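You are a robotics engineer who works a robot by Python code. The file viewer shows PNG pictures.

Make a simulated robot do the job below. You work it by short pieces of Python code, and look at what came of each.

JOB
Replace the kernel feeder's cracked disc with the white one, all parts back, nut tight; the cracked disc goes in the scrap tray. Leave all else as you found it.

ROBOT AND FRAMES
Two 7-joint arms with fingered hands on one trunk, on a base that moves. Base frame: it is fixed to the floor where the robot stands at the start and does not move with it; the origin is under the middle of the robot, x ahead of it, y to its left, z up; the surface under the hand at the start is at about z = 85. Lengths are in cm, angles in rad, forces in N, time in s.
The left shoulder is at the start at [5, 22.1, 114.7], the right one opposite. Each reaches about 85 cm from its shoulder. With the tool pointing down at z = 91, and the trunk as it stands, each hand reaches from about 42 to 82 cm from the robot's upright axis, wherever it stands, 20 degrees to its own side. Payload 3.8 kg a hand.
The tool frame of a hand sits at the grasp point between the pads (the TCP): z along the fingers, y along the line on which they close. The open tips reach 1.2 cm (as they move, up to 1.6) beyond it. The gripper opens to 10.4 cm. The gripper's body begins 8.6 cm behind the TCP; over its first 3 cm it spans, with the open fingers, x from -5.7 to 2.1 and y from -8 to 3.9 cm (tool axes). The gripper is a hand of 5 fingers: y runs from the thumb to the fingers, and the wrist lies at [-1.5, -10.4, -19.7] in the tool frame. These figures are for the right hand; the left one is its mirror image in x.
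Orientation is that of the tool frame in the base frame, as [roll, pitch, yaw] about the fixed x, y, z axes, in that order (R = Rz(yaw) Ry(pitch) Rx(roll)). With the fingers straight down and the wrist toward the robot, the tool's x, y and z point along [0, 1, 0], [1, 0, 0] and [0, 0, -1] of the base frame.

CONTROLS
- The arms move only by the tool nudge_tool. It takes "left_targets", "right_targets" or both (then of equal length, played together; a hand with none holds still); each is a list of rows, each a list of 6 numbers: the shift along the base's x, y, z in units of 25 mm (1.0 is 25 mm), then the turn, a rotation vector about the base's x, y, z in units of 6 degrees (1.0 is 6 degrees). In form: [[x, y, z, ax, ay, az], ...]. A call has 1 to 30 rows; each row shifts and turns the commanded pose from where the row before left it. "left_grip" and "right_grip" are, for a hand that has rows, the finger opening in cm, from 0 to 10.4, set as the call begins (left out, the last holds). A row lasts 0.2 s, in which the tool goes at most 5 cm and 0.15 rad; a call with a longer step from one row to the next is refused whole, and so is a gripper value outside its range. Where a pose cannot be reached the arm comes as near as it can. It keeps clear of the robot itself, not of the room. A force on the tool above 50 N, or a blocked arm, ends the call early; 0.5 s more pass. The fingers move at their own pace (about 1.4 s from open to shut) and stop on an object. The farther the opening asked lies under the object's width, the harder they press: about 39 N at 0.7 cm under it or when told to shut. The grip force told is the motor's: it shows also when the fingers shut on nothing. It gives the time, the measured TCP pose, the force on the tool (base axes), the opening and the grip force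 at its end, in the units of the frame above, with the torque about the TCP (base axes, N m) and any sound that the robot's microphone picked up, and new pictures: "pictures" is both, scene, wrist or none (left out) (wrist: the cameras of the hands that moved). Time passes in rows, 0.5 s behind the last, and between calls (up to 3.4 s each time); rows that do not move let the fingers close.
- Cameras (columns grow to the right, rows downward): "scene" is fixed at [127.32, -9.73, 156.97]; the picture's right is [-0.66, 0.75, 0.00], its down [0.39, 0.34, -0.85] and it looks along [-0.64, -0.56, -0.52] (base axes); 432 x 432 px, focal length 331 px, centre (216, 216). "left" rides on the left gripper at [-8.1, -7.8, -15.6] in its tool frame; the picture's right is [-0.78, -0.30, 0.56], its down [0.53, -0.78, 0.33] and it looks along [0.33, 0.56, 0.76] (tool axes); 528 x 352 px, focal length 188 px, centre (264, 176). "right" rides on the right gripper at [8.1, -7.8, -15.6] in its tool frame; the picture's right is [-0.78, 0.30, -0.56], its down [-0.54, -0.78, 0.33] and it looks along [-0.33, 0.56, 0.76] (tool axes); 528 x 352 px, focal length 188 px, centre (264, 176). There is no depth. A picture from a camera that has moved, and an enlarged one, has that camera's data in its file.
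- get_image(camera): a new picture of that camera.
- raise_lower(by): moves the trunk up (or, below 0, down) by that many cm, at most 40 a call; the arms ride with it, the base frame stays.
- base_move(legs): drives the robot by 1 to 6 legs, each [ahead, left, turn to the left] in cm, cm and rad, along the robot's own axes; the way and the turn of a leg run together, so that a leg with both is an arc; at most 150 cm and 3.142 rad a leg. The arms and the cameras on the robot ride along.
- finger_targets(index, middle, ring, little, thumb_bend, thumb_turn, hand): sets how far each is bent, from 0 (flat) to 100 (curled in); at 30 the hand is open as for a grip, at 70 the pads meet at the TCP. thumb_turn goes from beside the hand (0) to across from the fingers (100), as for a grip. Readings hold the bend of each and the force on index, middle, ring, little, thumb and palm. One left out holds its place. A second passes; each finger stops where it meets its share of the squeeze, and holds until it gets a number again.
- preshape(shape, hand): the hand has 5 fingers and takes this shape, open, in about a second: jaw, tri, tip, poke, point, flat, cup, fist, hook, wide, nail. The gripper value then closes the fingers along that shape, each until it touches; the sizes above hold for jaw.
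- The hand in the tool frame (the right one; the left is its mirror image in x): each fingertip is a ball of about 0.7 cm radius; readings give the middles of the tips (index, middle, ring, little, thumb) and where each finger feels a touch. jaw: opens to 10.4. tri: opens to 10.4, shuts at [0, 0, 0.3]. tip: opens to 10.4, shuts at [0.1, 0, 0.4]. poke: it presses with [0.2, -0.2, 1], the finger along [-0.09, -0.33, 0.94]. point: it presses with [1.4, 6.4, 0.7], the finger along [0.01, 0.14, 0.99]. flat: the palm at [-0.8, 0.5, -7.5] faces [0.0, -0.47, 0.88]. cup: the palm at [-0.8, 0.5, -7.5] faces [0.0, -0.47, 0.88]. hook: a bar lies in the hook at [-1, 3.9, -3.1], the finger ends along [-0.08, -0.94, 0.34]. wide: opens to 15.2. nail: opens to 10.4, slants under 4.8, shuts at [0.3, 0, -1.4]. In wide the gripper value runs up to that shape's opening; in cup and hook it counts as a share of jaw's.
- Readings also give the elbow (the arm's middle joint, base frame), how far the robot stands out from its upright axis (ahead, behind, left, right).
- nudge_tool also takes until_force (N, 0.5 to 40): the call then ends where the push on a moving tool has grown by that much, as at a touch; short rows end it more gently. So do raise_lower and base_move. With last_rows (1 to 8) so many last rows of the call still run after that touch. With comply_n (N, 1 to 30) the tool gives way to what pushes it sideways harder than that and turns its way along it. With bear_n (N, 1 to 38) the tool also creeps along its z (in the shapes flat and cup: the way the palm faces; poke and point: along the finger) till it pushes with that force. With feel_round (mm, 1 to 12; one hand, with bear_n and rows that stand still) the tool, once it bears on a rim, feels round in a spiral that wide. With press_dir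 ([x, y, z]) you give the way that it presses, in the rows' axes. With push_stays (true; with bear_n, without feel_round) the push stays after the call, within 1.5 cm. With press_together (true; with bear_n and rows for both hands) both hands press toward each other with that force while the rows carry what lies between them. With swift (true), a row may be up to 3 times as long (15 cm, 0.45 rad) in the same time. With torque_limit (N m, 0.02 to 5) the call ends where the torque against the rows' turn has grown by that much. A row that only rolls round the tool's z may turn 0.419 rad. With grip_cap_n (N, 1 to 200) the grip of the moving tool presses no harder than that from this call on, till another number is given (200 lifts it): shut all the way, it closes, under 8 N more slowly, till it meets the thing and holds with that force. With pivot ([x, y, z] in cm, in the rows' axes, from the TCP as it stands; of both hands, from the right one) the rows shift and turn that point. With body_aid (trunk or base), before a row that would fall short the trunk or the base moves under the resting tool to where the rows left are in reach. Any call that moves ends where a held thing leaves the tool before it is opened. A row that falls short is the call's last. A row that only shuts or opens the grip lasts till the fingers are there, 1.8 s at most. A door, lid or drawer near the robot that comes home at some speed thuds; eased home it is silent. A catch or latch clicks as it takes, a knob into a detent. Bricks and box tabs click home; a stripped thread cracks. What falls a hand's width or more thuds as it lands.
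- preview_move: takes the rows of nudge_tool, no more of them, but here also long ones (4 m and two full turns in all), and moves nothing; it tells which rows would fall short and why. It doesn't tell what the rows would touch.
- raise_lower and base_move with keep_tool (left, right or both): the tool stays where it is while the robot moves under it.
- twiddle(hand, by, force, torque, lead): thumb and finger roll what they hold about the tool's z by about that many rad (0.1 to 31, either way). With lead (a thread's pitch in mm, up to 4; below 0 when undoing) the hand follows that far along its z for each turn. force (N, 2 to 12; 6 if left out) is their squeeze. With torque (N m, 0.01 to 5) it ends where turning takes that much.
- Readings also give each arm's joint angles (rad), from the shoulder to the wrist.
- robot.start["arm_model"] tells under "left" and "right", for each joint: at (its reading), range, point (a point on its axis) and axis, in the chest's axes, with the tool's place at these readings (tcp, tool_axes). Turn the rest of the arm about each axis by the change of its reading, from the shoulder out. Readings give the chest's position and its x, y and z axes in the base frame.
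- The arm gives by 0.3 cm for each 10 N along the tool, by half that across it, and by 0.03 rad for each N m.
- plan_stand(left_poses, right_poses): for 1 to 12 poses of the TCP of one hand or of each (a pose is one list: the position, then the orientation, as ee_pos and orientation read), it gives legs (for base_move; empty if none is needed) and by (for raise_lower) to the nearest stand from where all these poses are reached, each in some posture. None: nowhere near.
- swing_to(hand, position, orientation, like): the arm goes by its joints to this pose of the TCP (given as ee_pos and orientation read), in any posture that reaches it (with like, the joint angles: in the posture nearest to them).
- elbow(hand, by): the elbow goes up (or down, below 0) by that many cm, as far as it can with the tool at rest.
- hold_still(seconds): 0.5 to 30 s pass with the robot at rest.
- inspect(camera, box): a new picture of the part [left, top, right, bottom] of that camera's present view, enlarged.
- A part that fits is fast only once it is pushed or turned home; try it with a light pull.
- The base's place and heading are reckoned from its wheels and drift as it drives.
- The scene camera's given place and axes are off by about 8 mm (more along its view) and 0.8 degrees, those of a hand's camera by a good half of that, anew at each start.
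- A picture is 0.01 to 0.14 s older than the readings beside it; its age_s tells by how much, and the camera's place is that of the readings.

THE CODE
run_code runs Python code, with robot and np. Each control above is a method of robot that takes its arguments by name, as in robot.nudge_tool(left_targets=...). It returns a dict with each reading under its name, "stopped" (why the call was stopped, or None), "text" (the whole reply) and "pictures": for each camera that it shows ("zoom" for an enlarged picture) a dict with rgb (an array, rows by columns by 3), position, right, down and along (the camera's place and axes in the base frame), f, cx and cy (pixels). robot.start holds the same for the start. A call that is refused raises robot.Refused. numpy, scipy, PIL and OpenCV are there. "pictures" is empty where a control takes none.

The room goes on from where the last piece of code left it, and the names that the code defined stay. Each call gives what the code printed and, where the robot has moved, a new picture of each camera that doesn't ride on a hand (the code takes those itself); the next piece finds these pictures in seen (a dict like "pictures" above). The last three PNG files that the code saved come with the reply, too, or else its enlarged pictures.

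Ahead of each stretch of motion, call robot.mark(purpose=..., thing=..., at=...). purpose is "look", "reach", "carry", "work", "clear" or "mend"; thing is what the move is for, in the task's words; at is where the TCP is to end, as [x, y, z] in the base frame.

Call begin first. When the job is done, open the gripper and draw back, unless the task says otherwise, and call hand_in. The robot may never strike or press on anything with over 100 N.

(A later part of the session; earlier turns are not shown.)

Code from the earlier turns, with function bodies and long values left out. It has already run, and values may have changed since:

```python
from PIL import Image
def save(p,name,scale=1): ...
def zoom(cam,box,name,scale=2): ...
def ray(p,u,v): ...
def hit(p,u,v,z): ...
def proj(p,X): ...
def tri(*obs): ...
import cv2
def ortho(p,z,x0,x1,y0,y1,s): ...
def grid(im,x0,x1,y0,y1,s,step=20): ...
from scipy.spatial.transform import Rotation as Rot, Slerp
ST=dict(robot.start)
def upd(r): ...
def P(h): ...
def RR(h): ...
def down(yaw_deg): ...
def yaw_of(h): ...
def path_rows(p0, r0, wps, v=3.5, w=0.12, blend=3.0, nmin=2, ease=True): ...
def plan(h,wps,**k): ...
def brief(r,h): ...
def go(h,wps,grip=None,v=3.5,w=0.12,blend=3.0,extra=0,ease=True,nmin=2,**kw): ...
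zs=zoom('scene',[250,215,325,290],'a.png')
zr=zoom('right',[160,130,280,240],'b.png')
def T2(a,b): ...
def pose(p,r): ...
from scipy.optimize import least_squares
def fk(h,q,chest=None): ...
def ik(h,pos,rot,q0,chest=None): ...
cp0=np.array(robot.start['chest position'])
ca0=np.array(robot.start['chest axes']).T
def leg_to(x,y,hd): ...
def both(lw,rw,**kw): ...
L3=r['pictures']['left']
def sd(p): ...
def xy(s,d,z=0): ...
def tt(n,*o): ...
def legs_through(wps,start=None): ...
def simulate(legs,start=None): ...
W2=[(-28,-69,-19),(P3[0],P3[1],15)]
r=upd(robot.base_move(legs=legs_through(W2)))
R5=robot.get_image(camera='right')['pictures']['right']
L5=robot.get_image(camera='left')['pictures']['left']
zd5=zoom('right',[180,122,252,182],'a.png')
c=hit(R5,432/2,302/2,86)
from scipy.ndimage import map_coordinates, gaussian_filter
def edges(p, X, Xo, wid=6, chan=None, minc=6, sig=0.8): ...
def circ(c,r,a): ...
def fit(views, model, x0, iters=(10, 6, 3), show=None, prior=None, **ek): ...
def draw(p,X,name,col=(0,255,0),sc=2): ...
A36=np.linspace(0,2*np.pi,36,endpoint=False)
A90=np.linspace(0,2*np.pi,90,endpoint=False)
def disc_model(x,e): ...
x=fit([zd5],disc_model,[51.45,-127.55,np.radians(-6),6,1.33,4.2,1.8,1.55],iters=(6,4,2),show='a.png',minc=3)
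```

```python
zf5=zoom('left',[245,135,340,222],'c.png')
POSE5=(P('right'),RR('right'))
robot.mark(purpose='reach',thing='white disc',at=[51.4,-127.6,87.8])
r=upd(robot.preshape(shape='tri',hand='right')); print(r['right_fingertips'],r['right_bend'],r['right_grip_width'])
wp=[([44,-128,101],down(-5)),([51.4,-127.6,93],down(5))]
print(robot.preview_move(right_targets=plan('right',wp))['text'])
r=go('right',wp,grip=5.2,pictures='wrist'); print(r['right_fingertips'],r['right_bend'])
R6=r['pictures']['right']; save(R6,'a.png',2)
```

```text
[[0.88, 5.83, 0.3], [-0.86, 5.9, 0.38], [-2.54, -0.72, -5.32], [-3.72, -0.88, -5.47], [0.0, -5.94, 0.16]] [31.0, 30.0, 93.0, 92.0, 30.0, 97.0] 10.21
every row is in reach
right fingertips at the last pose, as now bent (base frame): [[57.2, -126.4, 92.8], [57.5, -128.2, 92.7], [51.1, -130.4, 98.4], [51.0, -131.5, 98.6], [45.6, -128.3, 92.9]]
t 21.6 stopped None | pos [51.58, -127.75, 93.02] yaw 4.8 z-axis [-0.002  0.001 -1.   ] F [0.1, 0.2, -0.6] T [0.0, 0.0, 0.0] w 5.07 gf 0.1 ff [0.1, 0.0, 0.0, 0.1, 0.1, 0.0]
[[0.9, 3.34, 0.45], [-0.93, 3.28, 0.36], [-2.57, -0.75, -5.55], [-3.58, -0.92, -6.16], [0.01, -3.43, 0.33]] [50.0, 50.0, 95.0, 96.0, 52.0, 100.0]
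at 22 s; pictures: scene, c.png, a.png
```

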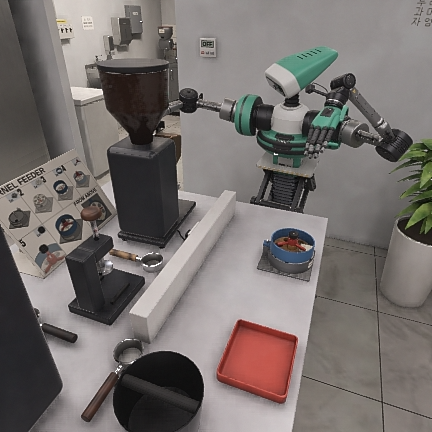

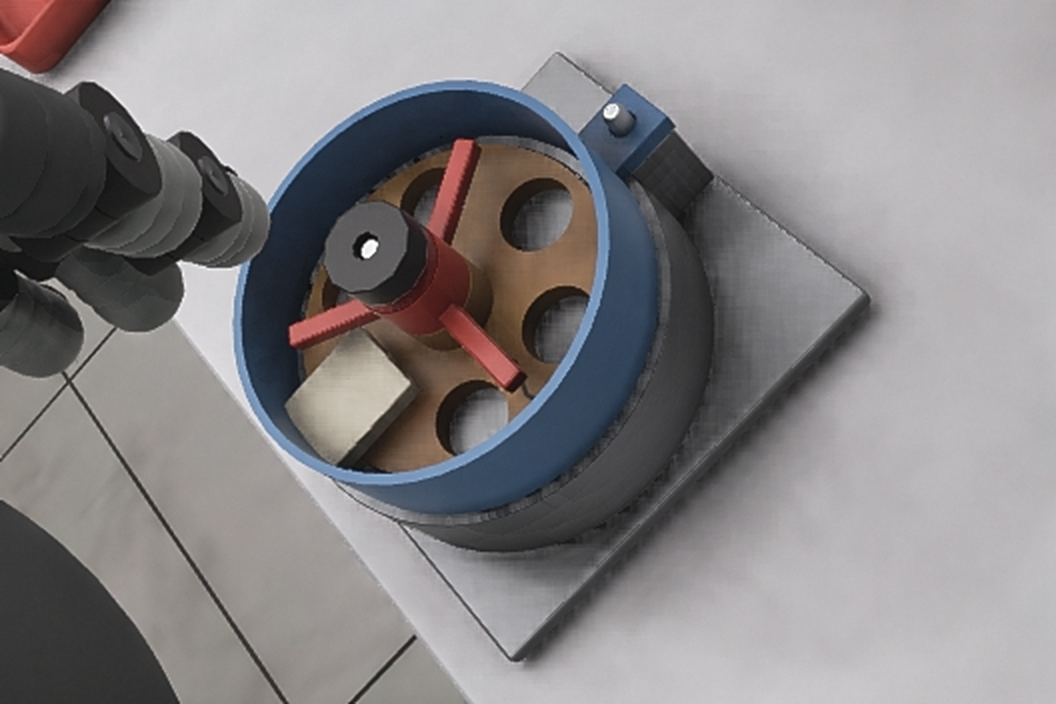

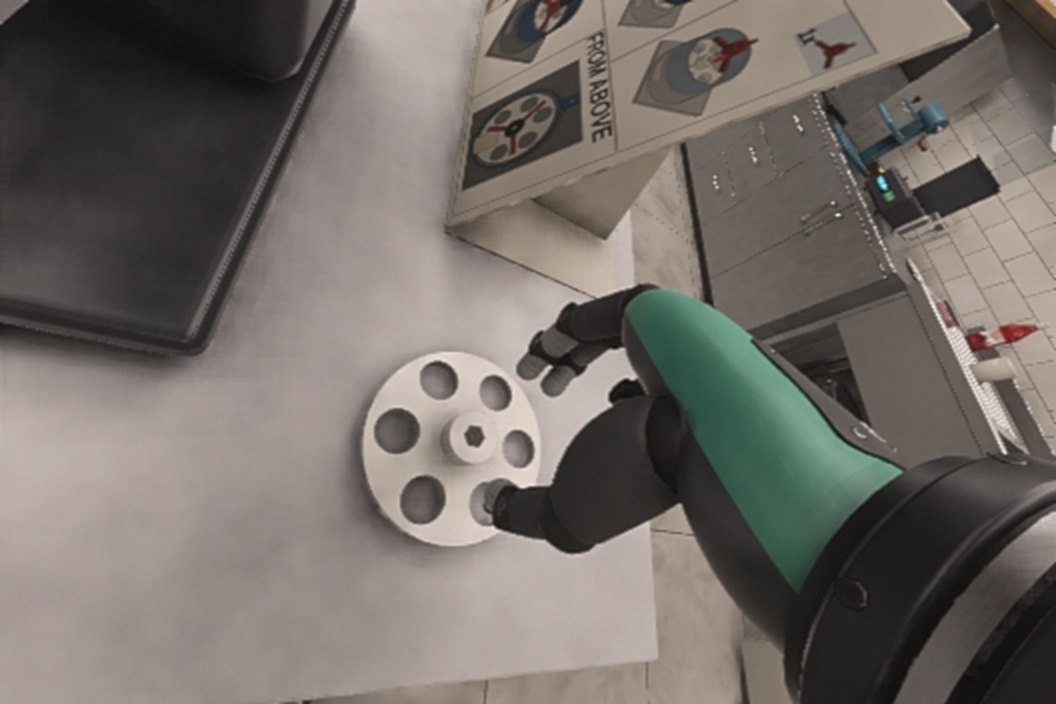

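```python
zd6=zoom('right',[165,160,305,285],'a.png'); POSE6=(P('right'),RR('right'),np.array(ST['right_fingertips']))
def corr(p,c):
    M=np.array([p['right'],p['down'],p['along']]).T; M2=M@Rot.from_rotvec(c[3:6]).as_matrix()
    q=dict(p); q['position']=np.array(p['position'])+M@c[:3]; q['right'],q['down'],q['along']=M2.T; return q
def dm(x,e):
    cx,cy,cz,ang=x[:4]; k=x[4] if len(x)>4 else 1
    pts=[circ([cx,cy,cz],6.015*k,A90+e)]+[circ([cx+4.19*k*np.cos(ang+j*np.pi/3),cy+4.19*k*np.sin(ang+j*np.pi/3),cz],1.332*k,A36+e) for j in range(6)]+[circ([cx,cy,cz+1.544*k],1.562*k,A36+e)]
    return np.vstack(pts)
print(hit(R6,474/2,436/2,87.75))
c0=hit(R6,474/2,436/2,87.75)
x6=fit([zd6],dm,[c0[0],c0[1],86.2,-0.108],iters=(10,6,3,2),minc=3)
x56=fit([zd6,zd5],dm,list(x6)+[1],iters=(10,6,3,2),minc=3)
tips=POSE6[0]+POSE6[1].apply(POSE6[2])
im=cv2.resize(np.asarray(zd6['rgb']).astype(np.uint8),None,fx=2,fy=2,interpolation=cv2.INTER_CUBIC)
for u,v in proj(zd6,dm(x6,0))*2: cv2.circle(im,(int(u),int(v)),1,(0,255,0),-1)
for t in tips[[0,1,4]]:
    u,v=proj(zd6,t)*2; rr=0.7/((t-zd6['position'])@zd6['along'])*zd6['f']*2; cv2.circle(im,(int(u),int(v)),int(rr),(255,0,0),1)
Image.fromarray(im).save('a.png')
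```

```text
[  51.54936024 -127.55696      87.75      ]
fit [ 5.15610e+01 -1.27615e+02  8.61510e+01 -1.10000e-01] n 323 med 0.15
fit [ 5.17040e+01 -1.27722e+02  8.57350e+01 -1.09000e-01  1.01400e+00] n 662 med 0.32
at 22 s; pictures: a.png
```

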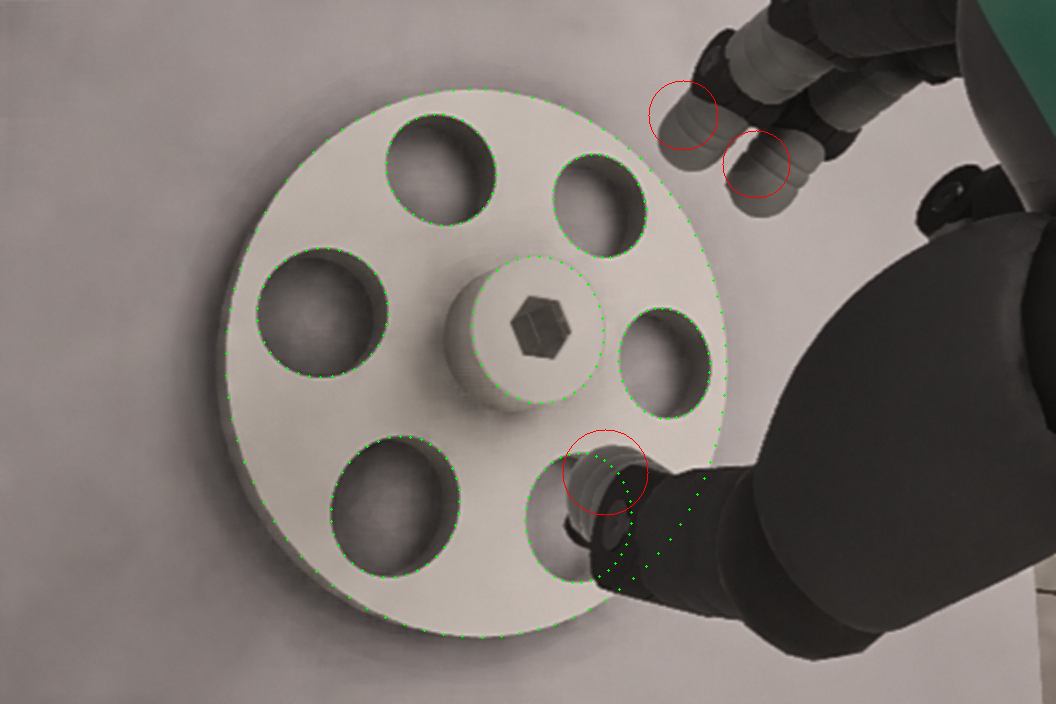

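```python
def sil(p,c,r,a):
    d=c-p['position']; L=np.linalg.norm(d); d=d/L; u=np.array(p['right'])-d*(d@p['right']); u/=np.linalg.norm(u); v=np.cross(d,u)
    return c-d*r*r/L+r*np.sqrt(1-r*r/L/L)*(np.cos(a)[:,None]*u+np.sin(a)[:,None]*v)
def arc(a,b,n=20): return np.radians(np.linspace(a,b,n))
def joint(items,x0,prior,iters=(8,4,2),minc=3):
    # items: (picture, fn(x,e,pc)->pts, weight); x[:6] is the camera correction
    x=np.array(x0,float)
    for w in iters:
        obs=[]
        for p,fn,wt in items:
            pc=corr(p,x[:6]); obs.append(edges(pc,fn(x,0,pc),fn(x,0.01,pc),wid=w,minc=minc))
        def res(x):
            out=[]
            for (p,fn,wt),o in zip(items,obs):
                pc=corr(p,x[:6]); out.append((((proj(pc,fn(x,0,pc))-o[0])*o[1]).sum(1))[o[2]])
            return out
        def f(x):
            return np.r_[np.concatenate([np.sign(r)*np.sqrt(np.log1p((r/0.8)**2))*it[2] for r,it in zip(res(x),items)]),prior(x)]
        x=least_squares(f,x,x_scale='jac').x
    print(x.round(4)); print([ (len(r),np.median(np.abs(r)).round(2)) for r in res(x)])
    return x
t0=np.array(robot.start['right_ee_pos'])+Rot.from_euler('xyz',robot.start['right_orientation']).apply(np.array(robot.start['right_fingertips']))
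def tipfn(c,a): return lambda x,e,pc: sil(pc,c,x[6],a+e)
itemsR=[(zd6,tipfn(tips[0],arc(50,200)),0.25),(zd6,tipfn(tips[1],arc(40,180)),0.25),(zd6,tipfn(tips[4],arc(200,280,10)),0.2),(zr,tipfn(t0[0],arc(100,220)),0.25),(zr,tipfn(t0[1],arc(60,190)),0.25),
 (zd6,lambda x,e,pc: dm(x[7:12],e),0.15),(zd5,lambda x,e,pc: dm(np.r_[x[7:10]+x[12:15],x[10:12]],e),0.15)]
pr=lambda x: np.r_[x[:3]/0.3,x[3:6]/0.005,(x[6]-0.7)/0.03,x[12:15]/0.05,(x[11]-1)/0.02]
c0=np.array([-0.13,-0.4,0,0,0,0]); sh=np.array([zd6['right'],zd6['down']]).T@c0[:2]
xr=joint(itemsR,np.r_[c0,0.69,x6[:3]+sh,x6[3],1,0,0,0],pr,iters=(8,5,3,2))
CR=xr[:6]
pc=corr(zd6,CR); draw(pc,np.vstack([it[1](xr,0,pc) for it in itemsR if it[0] is zd6]),'a.png')
pc=corr(zr,CR); draw(pc,np.vstack([it[1](xr,0,pc) for it in itemsR if it[0] is zr]),'b.png')
```

```text
[ 3.58000e-02 -2.80700e-01 -1.50000e-02  1.90000e-03 -2.60000e-03
 -1.00000e-04  7.04000e-01  5.18090e+01 -1.27420e+02  8.61871e+01
 -1.07700e-01  1.00310e+00 -1.00000e-04 -7.70000e-03  3.70000e-03]
[(4, np.float64(0.76)), (16, np.float64(1.26)), (7, np.float64(0.61)), (20, np.float64(0.5)), (18, np.float64(0.95)), (322, np.float64(0.14)), (342, np.float64(0.15))]
at 22 s; pictures: a.png, b.png
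```

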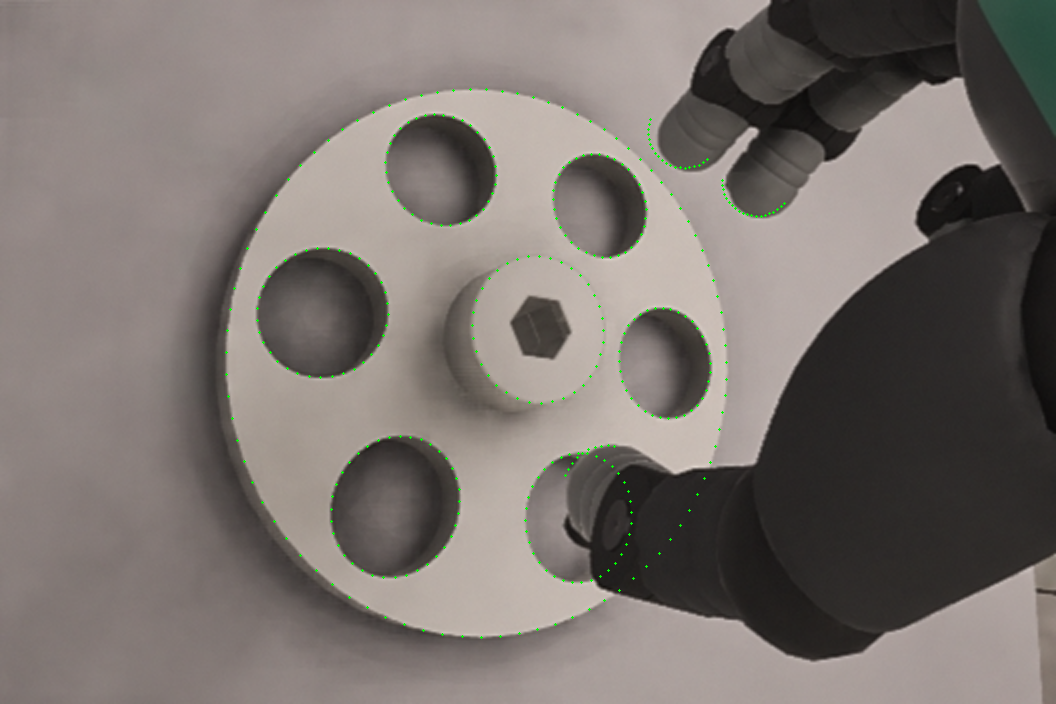

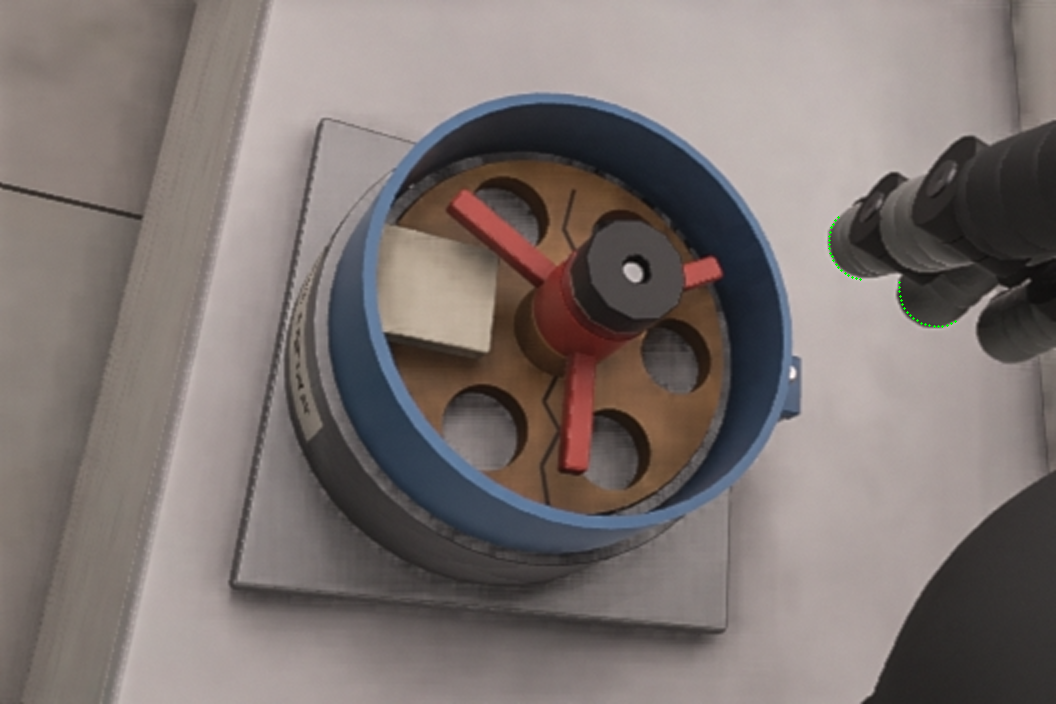

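```python
robot.mark(purpose='reach',thing='white disc',at=[51.8,-127.42,87.5])
r=go('right',[([51.8,-127.42,89.5],down(5)),([51.8,-127.42,87.5],None)],v=1.5,blend=0.5,until_force=4)
r=upd(robot.nudge_tool(right_targets=[[0]*6]*3,right_grip=0,grip_cap_n=22)); brief(r,'right'); print(r['right_fingertips'],r['right_bend'])
zd7=zoom('right',[165,140,345,300],'a.png'); POSE7=(P('right'),RR('right'),np.array(ST['right_fingertips']))
```

```text
t 24.2 stopped None | pos [51.83, -127.43, 87.6] yaw 5.2 z-axis [-0.001 -0.    -1.   ] F [-0.8, -0.1, 0.8] T [0.02, 0.01, 0.01] w 5.07 gf 0.1 ff [0.1, 0.0, 0.1, 0.1, 0.0, 0.0]
t 26.5 stopped None | pos [51.83, -127.44, 87.58] yaw 5.2 z-axis [-0.001 -0.    -1.   ] F [-0.4, -0.5, -0.9] T [0.02, 0.02, 0.02] w 2.25 gf 22.1 ff [10.4, 8.2, 0.0, 0.0, 18.7, 0.1]
[[0.89, 1.65, 0.41], [-1.05, 1.83, 0.34], [-2.47, -0.71, -6.2], [-3.56, -0.75, -6.82], [-0.11, -2.09, 0.24]] [62.0, 62.0, 100.0, 100.0, 59.0, 100.0]
at 26 s; pictures: scene, a.png
```

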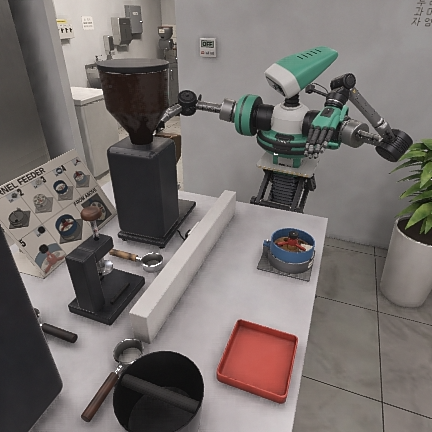

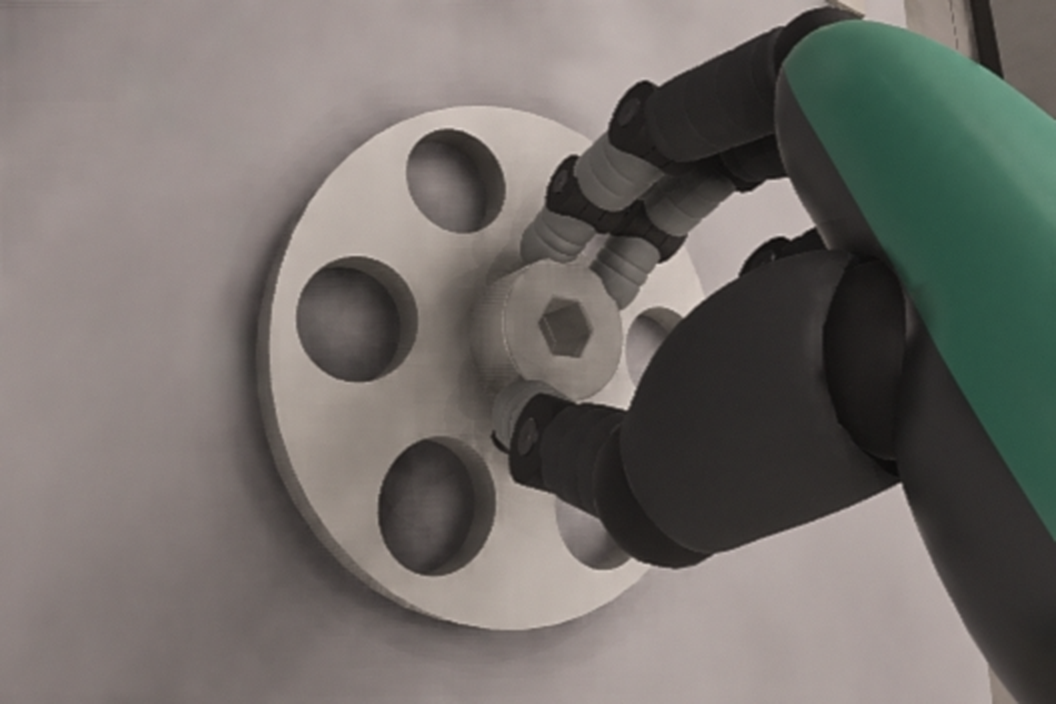

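```python
for n,p,u,v,z in [('L5 leg1',L5,445,602,0),('L5 leg2',L5,470,660,0),('L5 top',L5,343,680,60),('L5 top',L5,343,680,45),('L5 top2',L5,305,598,60),('L3 leg1',L3,435,634,0),('L3 leg2',L3,475,660,0),('L3 top',L3,345,700,60)]:
    X=hit(p,u/2,v/2,z); print(n,X.round(1),sd(X))
F0=np.array([44.1,-48.8,0])
def best(h,p,ys,ch):
    out=[]
    for y in ys:
        q,e,mg=ik(h,np.array(p),down(y),np.array(robot.start['right_joint angles']) if h=='right' else np.array([0.8,0.6,-1.0,1.5,-1.0,-1.3,0]),ch)
        out.append('%d:%s%.2f(j%d)'%(y,'E%.0f '%e if e>0.3 else '',mg.min(),mg.argmin()+1))
    return out
for s_,d_,hd in [(36,6,-70),(40,8,-70),(34,6,-62)]:
    B=xy(s_,d_); Rz=Rot.from_euler('z',hd,degrees=True).as_matrix(); ch=(Rz@cp0+B,Rz@ca0); print('base',s_,d_,hd,B.round(1))
    print('  R feeder',best('right',F0+[0,0,92],[-90,-60,-30],ch),best('right',F0+[0,0,102],[-90,-60,-30],ch))
    print('  L feeder',best('left',F0+[0,0,92],[-130,-100,-70],ch),best('left',F0+[0,0,104],[-130,-100,-70],ch))
    print('  L tray',best('left',[82,-35,89],[-100,-70],ch),'park',best('left',xy(44,62,88),[-100,-70],ch),'far',best('left',xy(44,79,87),[-100,-70],ch))
```

```text
L5 leg1 [26.3 71.2  0. ] [ 49.6 -57.5   0. ]
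L5 leg2 [ 5.7 61.8  0. ] [ 27.  -55.9   0. ]
L5 top [13.9 48.4 60. ] [ 29.9 -40.5  60. ]
L5 top [12.9 71.2 45. ] [ 37.  -62.2  45. ]
L5 top2 [35.7 67.6 60. ] [ 57.1 -50.8  60. ]
L3 leg1 [158.1 121.4   0. ] [190.6 -58.4   0. ]
L3 leg2 [137.2 113.4   0. ] [168.3 -58.2   0. ]
L3 top [133.2 101.4  60. ] [160.3 -48.3  60. ]
base 36 6 -70 [35.8  7.   0. ]
  R feeder ['-90:0.57(j6)', '-60:0.62(j4)', '-30:0.72(j4)'] ['-90:0.04(j2)', '-60:0.16(j2)', '-30:0.74(j4)']
  L feeder ['-130:0.58(j2)', '-100:0.55(j2)', '-70:0.47(j2)'] ['-130:0.58(j2)', '-100:0.55(j2)', '-70:0.46(j2)']
  L tray ['-100:0.77(j4)', '-70:0.62(j4)'] park ['-100:0.68(j6)', '-70:0.50(j6)'] far ['-100:0.56(j2)', '-70:0.57(j2)']
base 40 8 -70 [40.3  6.5  0. ]
  R feeder ['-90:0.51(j6)', '-60:0.51(j4)', '-30:0.63(j4)'] ['-90:0.16(j2)', '-60:0.28(j2)', '-30:0.65(j4)']
  L feeder ['-130:0.52(j2)', '-100:0.48(j2)', '-70:0.36(j2)'] ['-130:0.49(j2)', '-100:0.46(j2)', '-70:0.34(j2)']
  L tray ['-100:0.64(j4)', '-70:0.51(j4)'] park ['-100:0.64(j6)', '-70:0.44(j6)'] far ['-100:0.59(j2)', '-70:0.57(j2)']
base 34 6 -62 [33.9  6.3  0. ]
  R feeder ['-90:0.52(j6)', '-60:0.50(j4)', '-30:0.59(j4)'] ['-90:0.16(j2)', '-60:0.29(j2)', '-30:0.35(j2)']
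  L feeder ['-130:0.47(j2)', '-100:0.44(j2)', '-70:0.35(j2)'] ['-130:0.46(j2)', '-100:0.45(j2)', '-70:0.34(j2)']
  L tray ['-100:0.78(j6)', '-70:0.62(j6)'] park ['-100:0.73(j6)', '-70:0.55(j6)'] far ['-100:E1 0.16(j4)', '-70:0.29(j2)']
at 26 s; pictures: none, as the robot has not moved
```

```python
print('corner now',hit(L5,727/2,640/2,85).round(1),'nut',hit(zf5,368/2,247/2,96.3).round(1))
robot.mark(purpose='carry',thing='white disc',at=[33.2,-115.4,104])
p=P('right')
r=go('right',[(p+[0,0,4],None),(p+[-7,0,12],None),([33.2,-115.4,104],down(14))],v=3.0,blend=2.5)
print(r['right_fingertips'])
zd8=zoom('right',[165,140,345,300],'a.png'); POSE8=(P('right'),RR('right'),np.array(ST['right_fingertips']))
B=xy(34,6); W3=[(-28,-69,-19),(-6.5,-7,-19),(B[0],B[1],-71)]
simulate(legs_through(W3))
```

```text
corner now [ 10.7 -51.2  85. ] nut [ 46.1 -48.4  96.3]
t 29.3 stopped None | pos [33.17, -115.54, 104.04] yaw 14.0 z-axis [ 0.004  0.001 -1.   ] F [-0.1, 0.0, -0.9] T [-0.04, 0.0, 0.01] w 2.23 gf 22.4 ff [10.3, 8.9, 0.0, 0.0, 18.5, 0.1]
[[0.89, 1.65, 0.41], [-1.0, 1.75, 0.27], [-2.52, -0.39, -6.64], [-3.62, -0.54, -7.12], [-0.11, -2.09, 0.24]]
end [-28.   -69.    -0.33] counter 7.7 pot 15.4 bin 9.3 wall 40.4
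end [-6.5  -7.   -0.33] counter 4.9 pot 5.2 bin 32.5 wall 43.0
end [33.95  6.29 -1.24] counter 12.0 pot 21.4 bin 80.8 wall 85.0
at 29 s; pictures: scene, a.png
```

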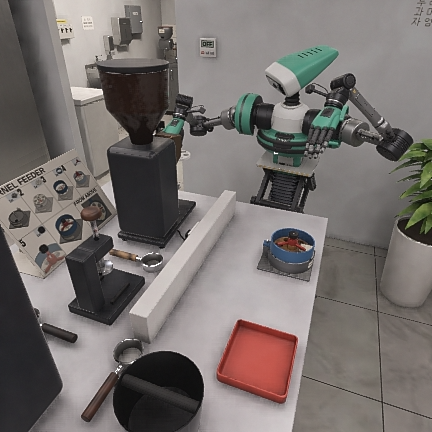

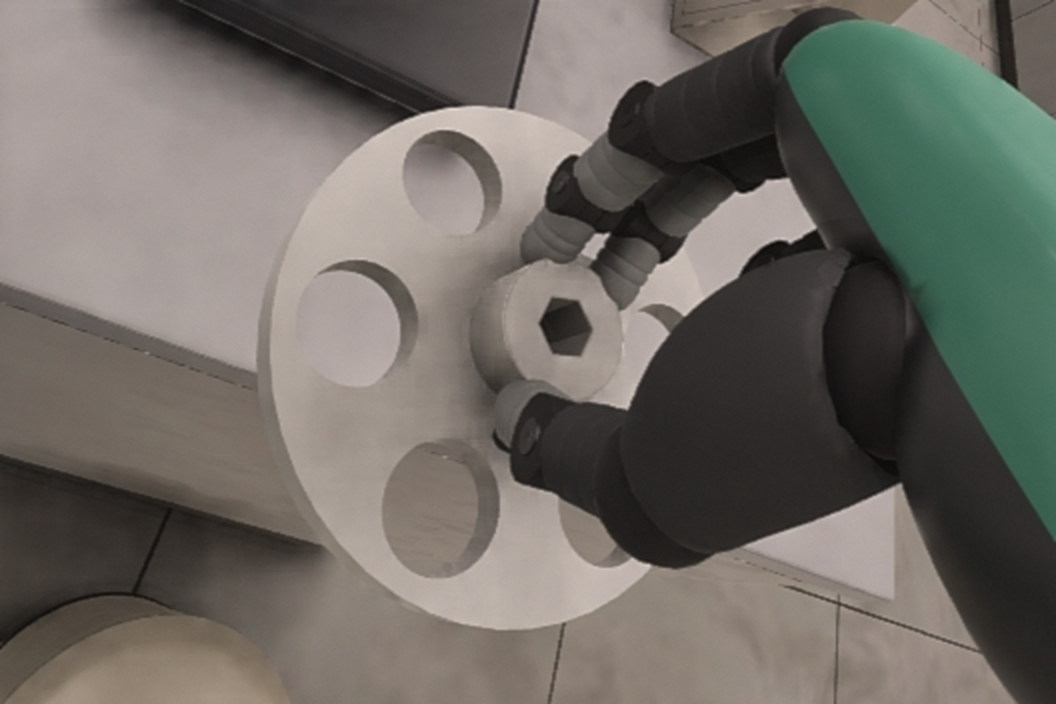

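```python
W3=[(-27.6,-69,-19),(-6.1,-7,-19),(B[0]+0.4,B[1],-71)]
robot.mark(purpose='carry',thing='white disc',at=[9,-45,104])
r=upd(robot.base_move(legs=legs_through(W3))); print(r['stopped'],r['robot x, y, heading'],r['stands out']); brief(r,'right'); brief(r,'left'); print([l for l in r['text'].split('\n') if 'sound' in l.lower()])
R9=robot.get_image(camera='right')['pictures']['right']; save(R9,'a.png',2)
L9=robot.get_image(camera='left')['pictures']['left']; save(L9,'b.png',2)
print(r['left_joint angles'],r['left_elbow'],r['chest position'])
```

```text
None [33.65, 5.48, -1.219] [55.9, 36.9, 52.6, 56.6]
t 37.6 stopped None | pos [9.56, -45.98, 103.97] yaw -69.5 z-axis [ 0.002 -0.003 -1.   ] F [0.3, 0.9, -1.7] T [0.01, 0.01, 0.05] w 2.13 gf 22.0 ff [11.2, 10.7, 0.1, 0.0, 19.1, 0.0]
t 37.6 stopped None | pos [69.59, -32.23, 117.9] yaw -80.1 z-axis [-0.002 -0.001 -1.   ] F [0.7, -1.2, 0.6] T [-0.01, 0.04, 0.01] w 10.39 gf 0.1 ff [0.0, 0.0, 0.0, 0.0, 0.0, 0.0]
[]
[1.667, 0.948, -0.794, 1.934, 1.353, -1.796, 0.663] [83.22, -1.51, 116.43] [33.79, 4.46, 115.29]
at 38 s; pictures: scene, a.png, b.png
```

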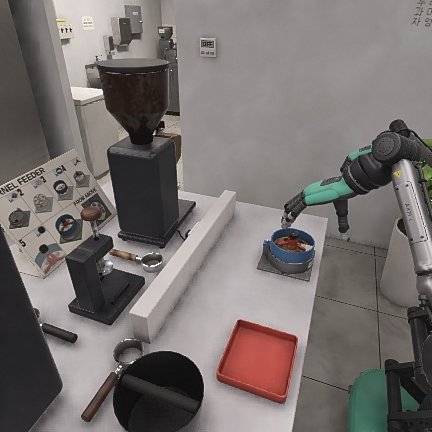

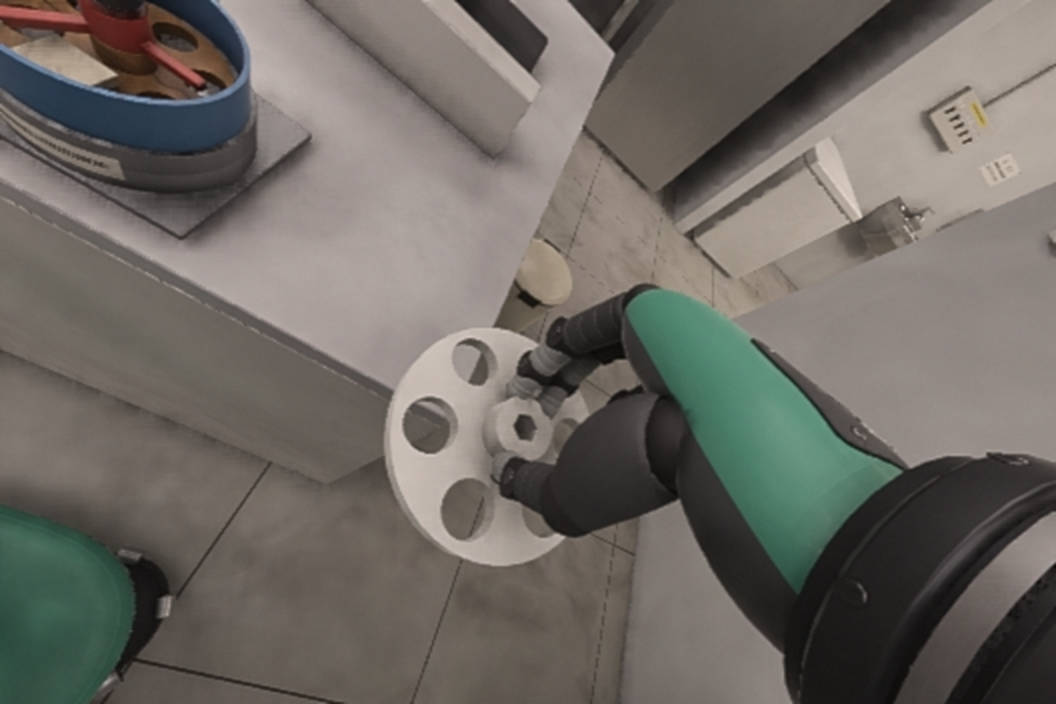

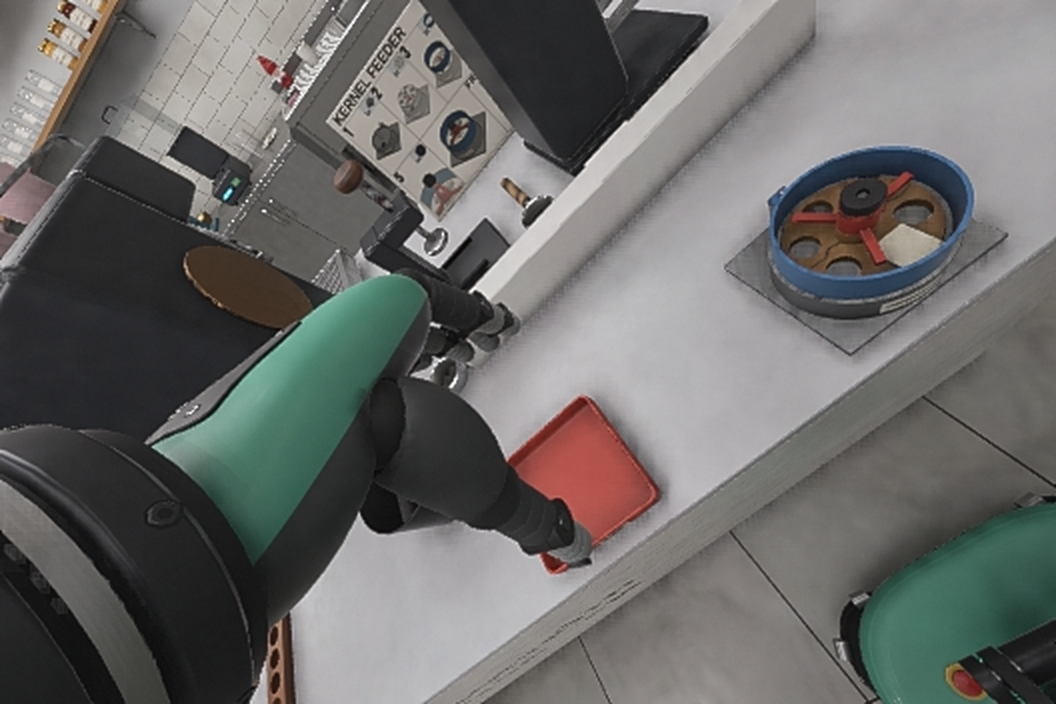

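```python
zf9=zoom('left',[355,62,510,182],'a.png'); zt9=zoom('left',[205,135,325,295],'b.png'); POSE9=(P('left'),RR('left'),np.array(ST['left_fingertips']))
zfr9=zoom('right',[0,0,170,125],'c.png')
print(hit(L9,864/2,191/2,96.3),hit(L9,851/2,353/2,85.3),hit(L9,726/2,266/2,85.4),hit(L9,1007/2,234/2,85.4))
pc=corr(R9,CR); print(hit(pc,181/2,234/2,85.4),hit(pc,311/2,134/2,85.4))
```

```text
[ 44.53153852 -49.93386261  96.3       ] [ 49.60043209 -39.75208254  85.3       ] [ 55.61514668 -55.7294616   85.4       ] [ 34.28817164 -45.70958012  85.4       ]
[ 35.67008766 -45.13244484  85.4       ] [ 41.85088557 -60.93190315  85.4       ]
at 38 s; pictures: a.png, b.png, c.png
```

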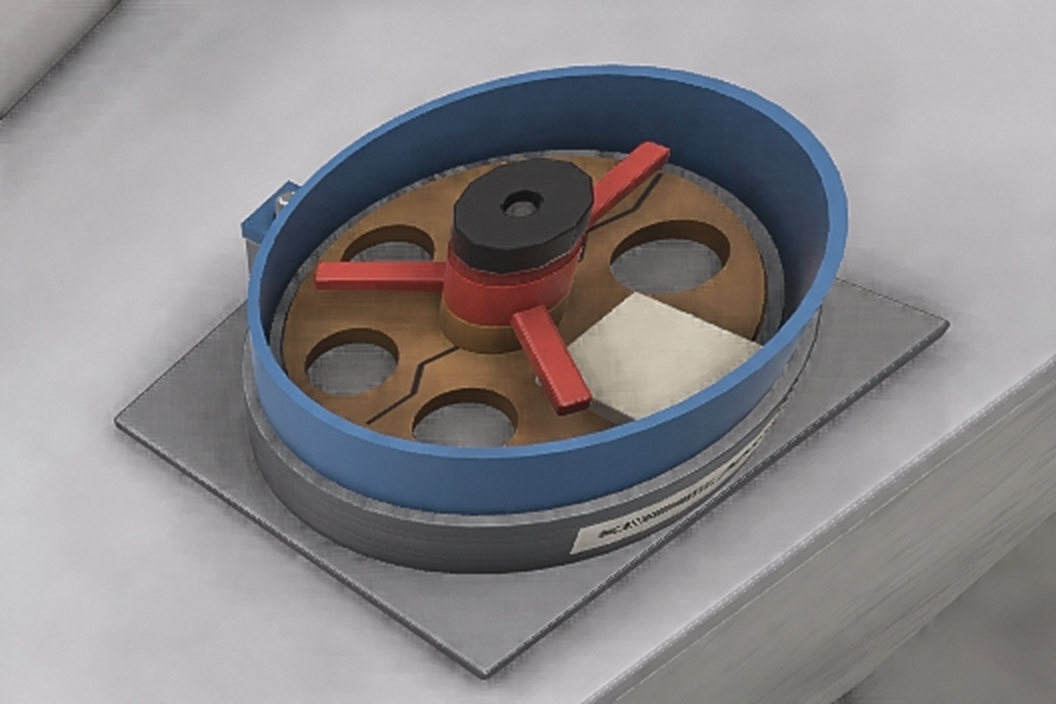

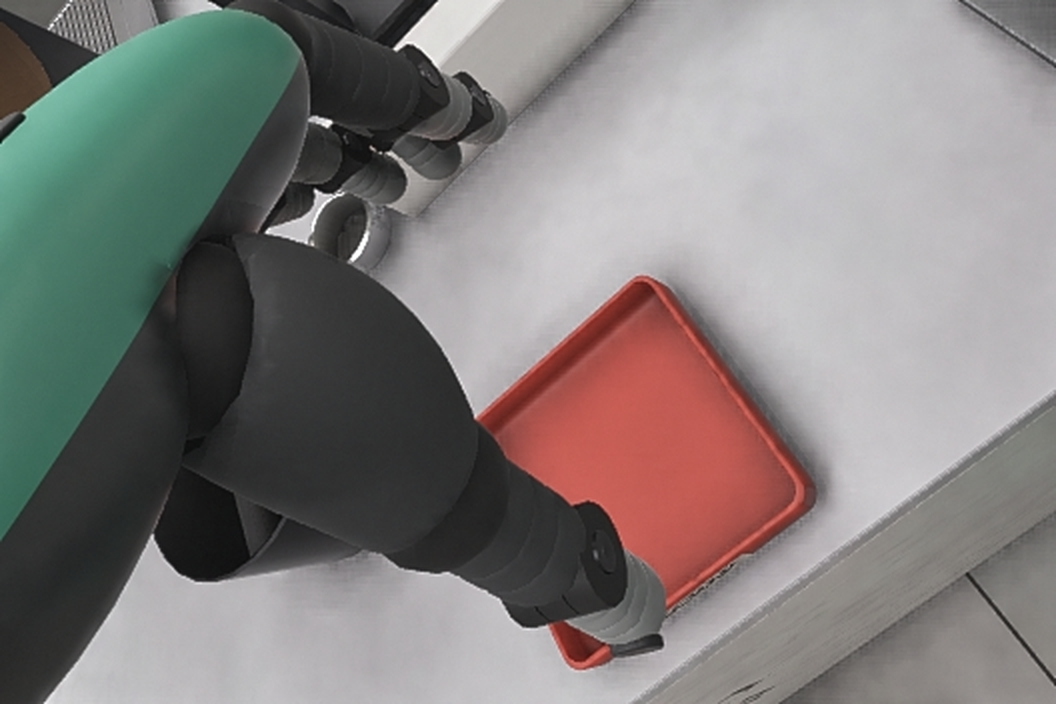

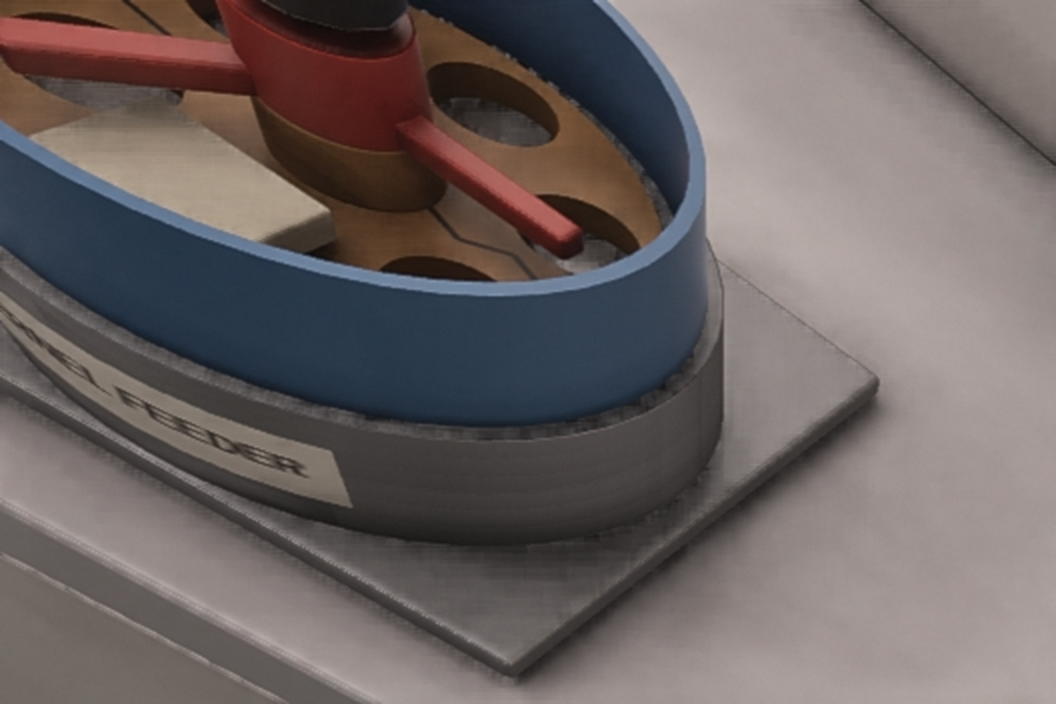

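```python
# params g: cx,cy,z0(disc top),ang,ring top dz,Ro,Ri,nut dz,nut r
def feeder(g,e,parts='hRrn'):
    cx,cy,z0,ang,dz,Ro,Ri,nz,nr=g; pts=[]
    if 'h' in parts: pts+=[circ([cx+4.2*np.cos(ang+j*np.pi/3),cy+4.2*np.sin(ang+j*np.pi/3),z0],1.335,A36+e) for j in range(6)]
    if 'R' in parts: pts+=[circ([cx,cy,z0+dz],Ro,A90+e)]
    if 'r' in parts: pts+=[circ([cx,cy,z0+dz],Ri,A90+e)]
    if 'n' in parts: pts+=[circ([cx,cy,z0+nz],nr,A36+e)]
    return np.vstack(pts)
zrc=corr(zr,CR)
Image.fromarray(grid(ortho(zrc,90,35,55,-59,-39,40),35,55,-59,-39,40,2)).save('a.png')
Image.fromarray(grid(ortho(zf9,90,35,55,-60,-40,40),35,55,-60,-40,40,2)).save('b.png')
Image.fromarray(grid(ortho(zs,93.5,35,55,-59,-39,40),35,55,-59,-39,40,2)).save('c.png')
```

```text
at 38 s; pictures: a.png, b.png, c.png
```

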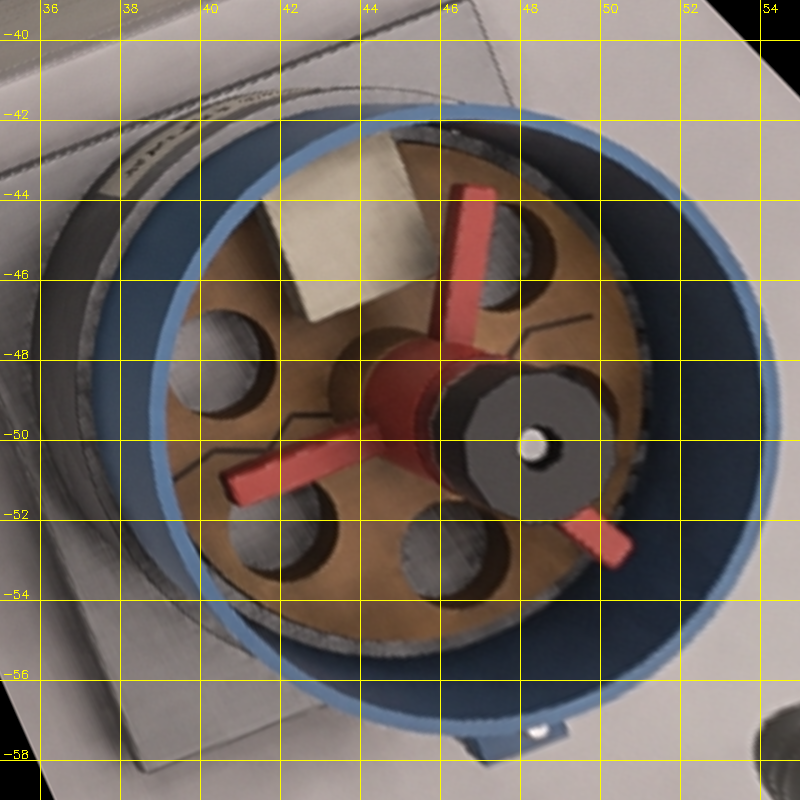

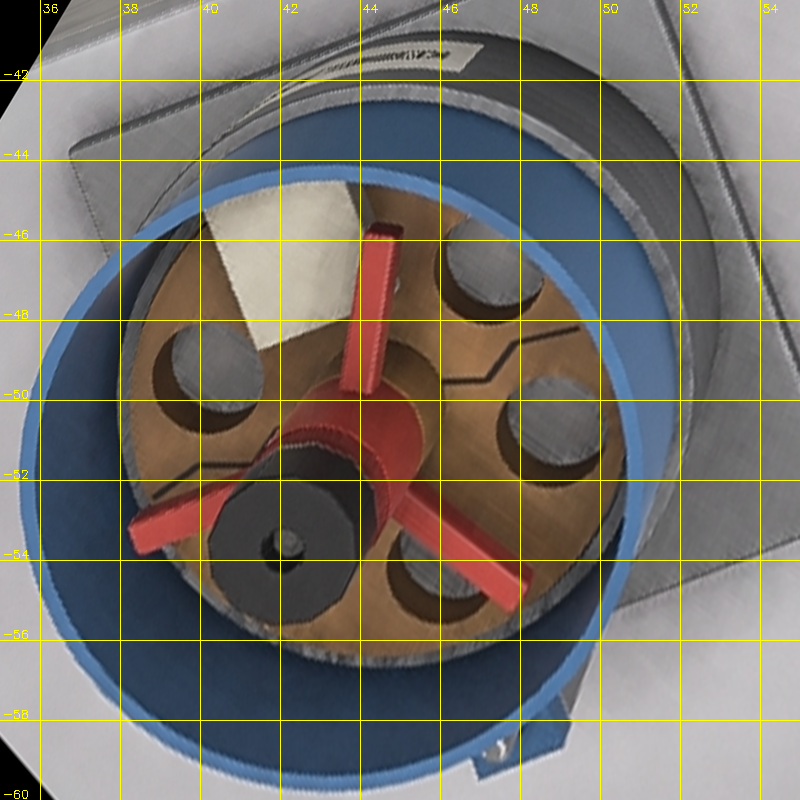

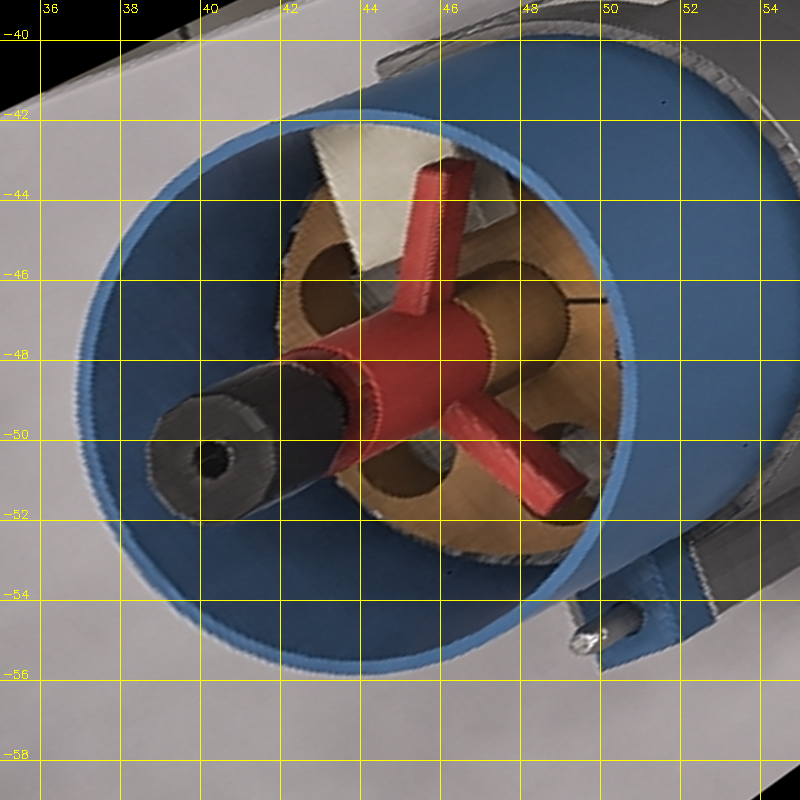

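```python
t9=POSE9[0]+POSE9[1].apply(POSE9[2])
im=cv2.resize(np.asarray(zt9['rgb']).astype(np.uint8),None,fx=2,fy=2,interpolation=cv2.INTER_CUBIC)
for t in t9:
    for u,v in proj(zt9,sil(zt9,t,0.7,A36))*2: cv2.circle(im,(int(u),int(v)),1,(0,255,0),-1)
Image.fromarray(im).save('c.png')
def fitv(p,g0,free,parts='hRrn',iters=(8,4,2,2),show=None):
    g=np.array(g0,float)
    def m(x,e):
        gg=g.copy(); gg[free]=x; return feeder(gg,e,parts)
    x=fit([p],m,g[free],iters=iters,show=show,minc=3); g[free]=x; return g
def init_c(p,u,v,z): return hit(p,u/2,v/2,z)[:2]
g0=[*init_c(zrc,636,269,96.3),89.9,np.radians(51.5),3.7,7.0,6.7,6.4,1.58]
g1=fitv(zrc,g0,list(range(9)),show='a.png')
g0=g1.copy(); g0[:2]=init_c(zf9,522,203,g1[2]+g1[7])
g2=fitv(zf9,g0,list(range(9)),show='b.png')
g0=g1.copy(); g0[:2]=init_c(zf5,366,245,g1[2]+g1[7])
g3=fitv(zf5,g0,list(range(9)))
```

```text
fit [ 44.225 -48.551  91.115   0.889   2.649   6.887   6.887   5.581   1.522] n 327 med 0.32
fit [ 45.044 -49.256  91.553   0.89    2.976   6.641   6.641   5.563   1.555] n 358 med 0.23
fit [ 45.65  -48.59   91.427   0.876   2.706   6.854   6.854   5.57    1.522] n 334 med 0.34
at 38 s; pictures: c.png, a.png, b.png
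```

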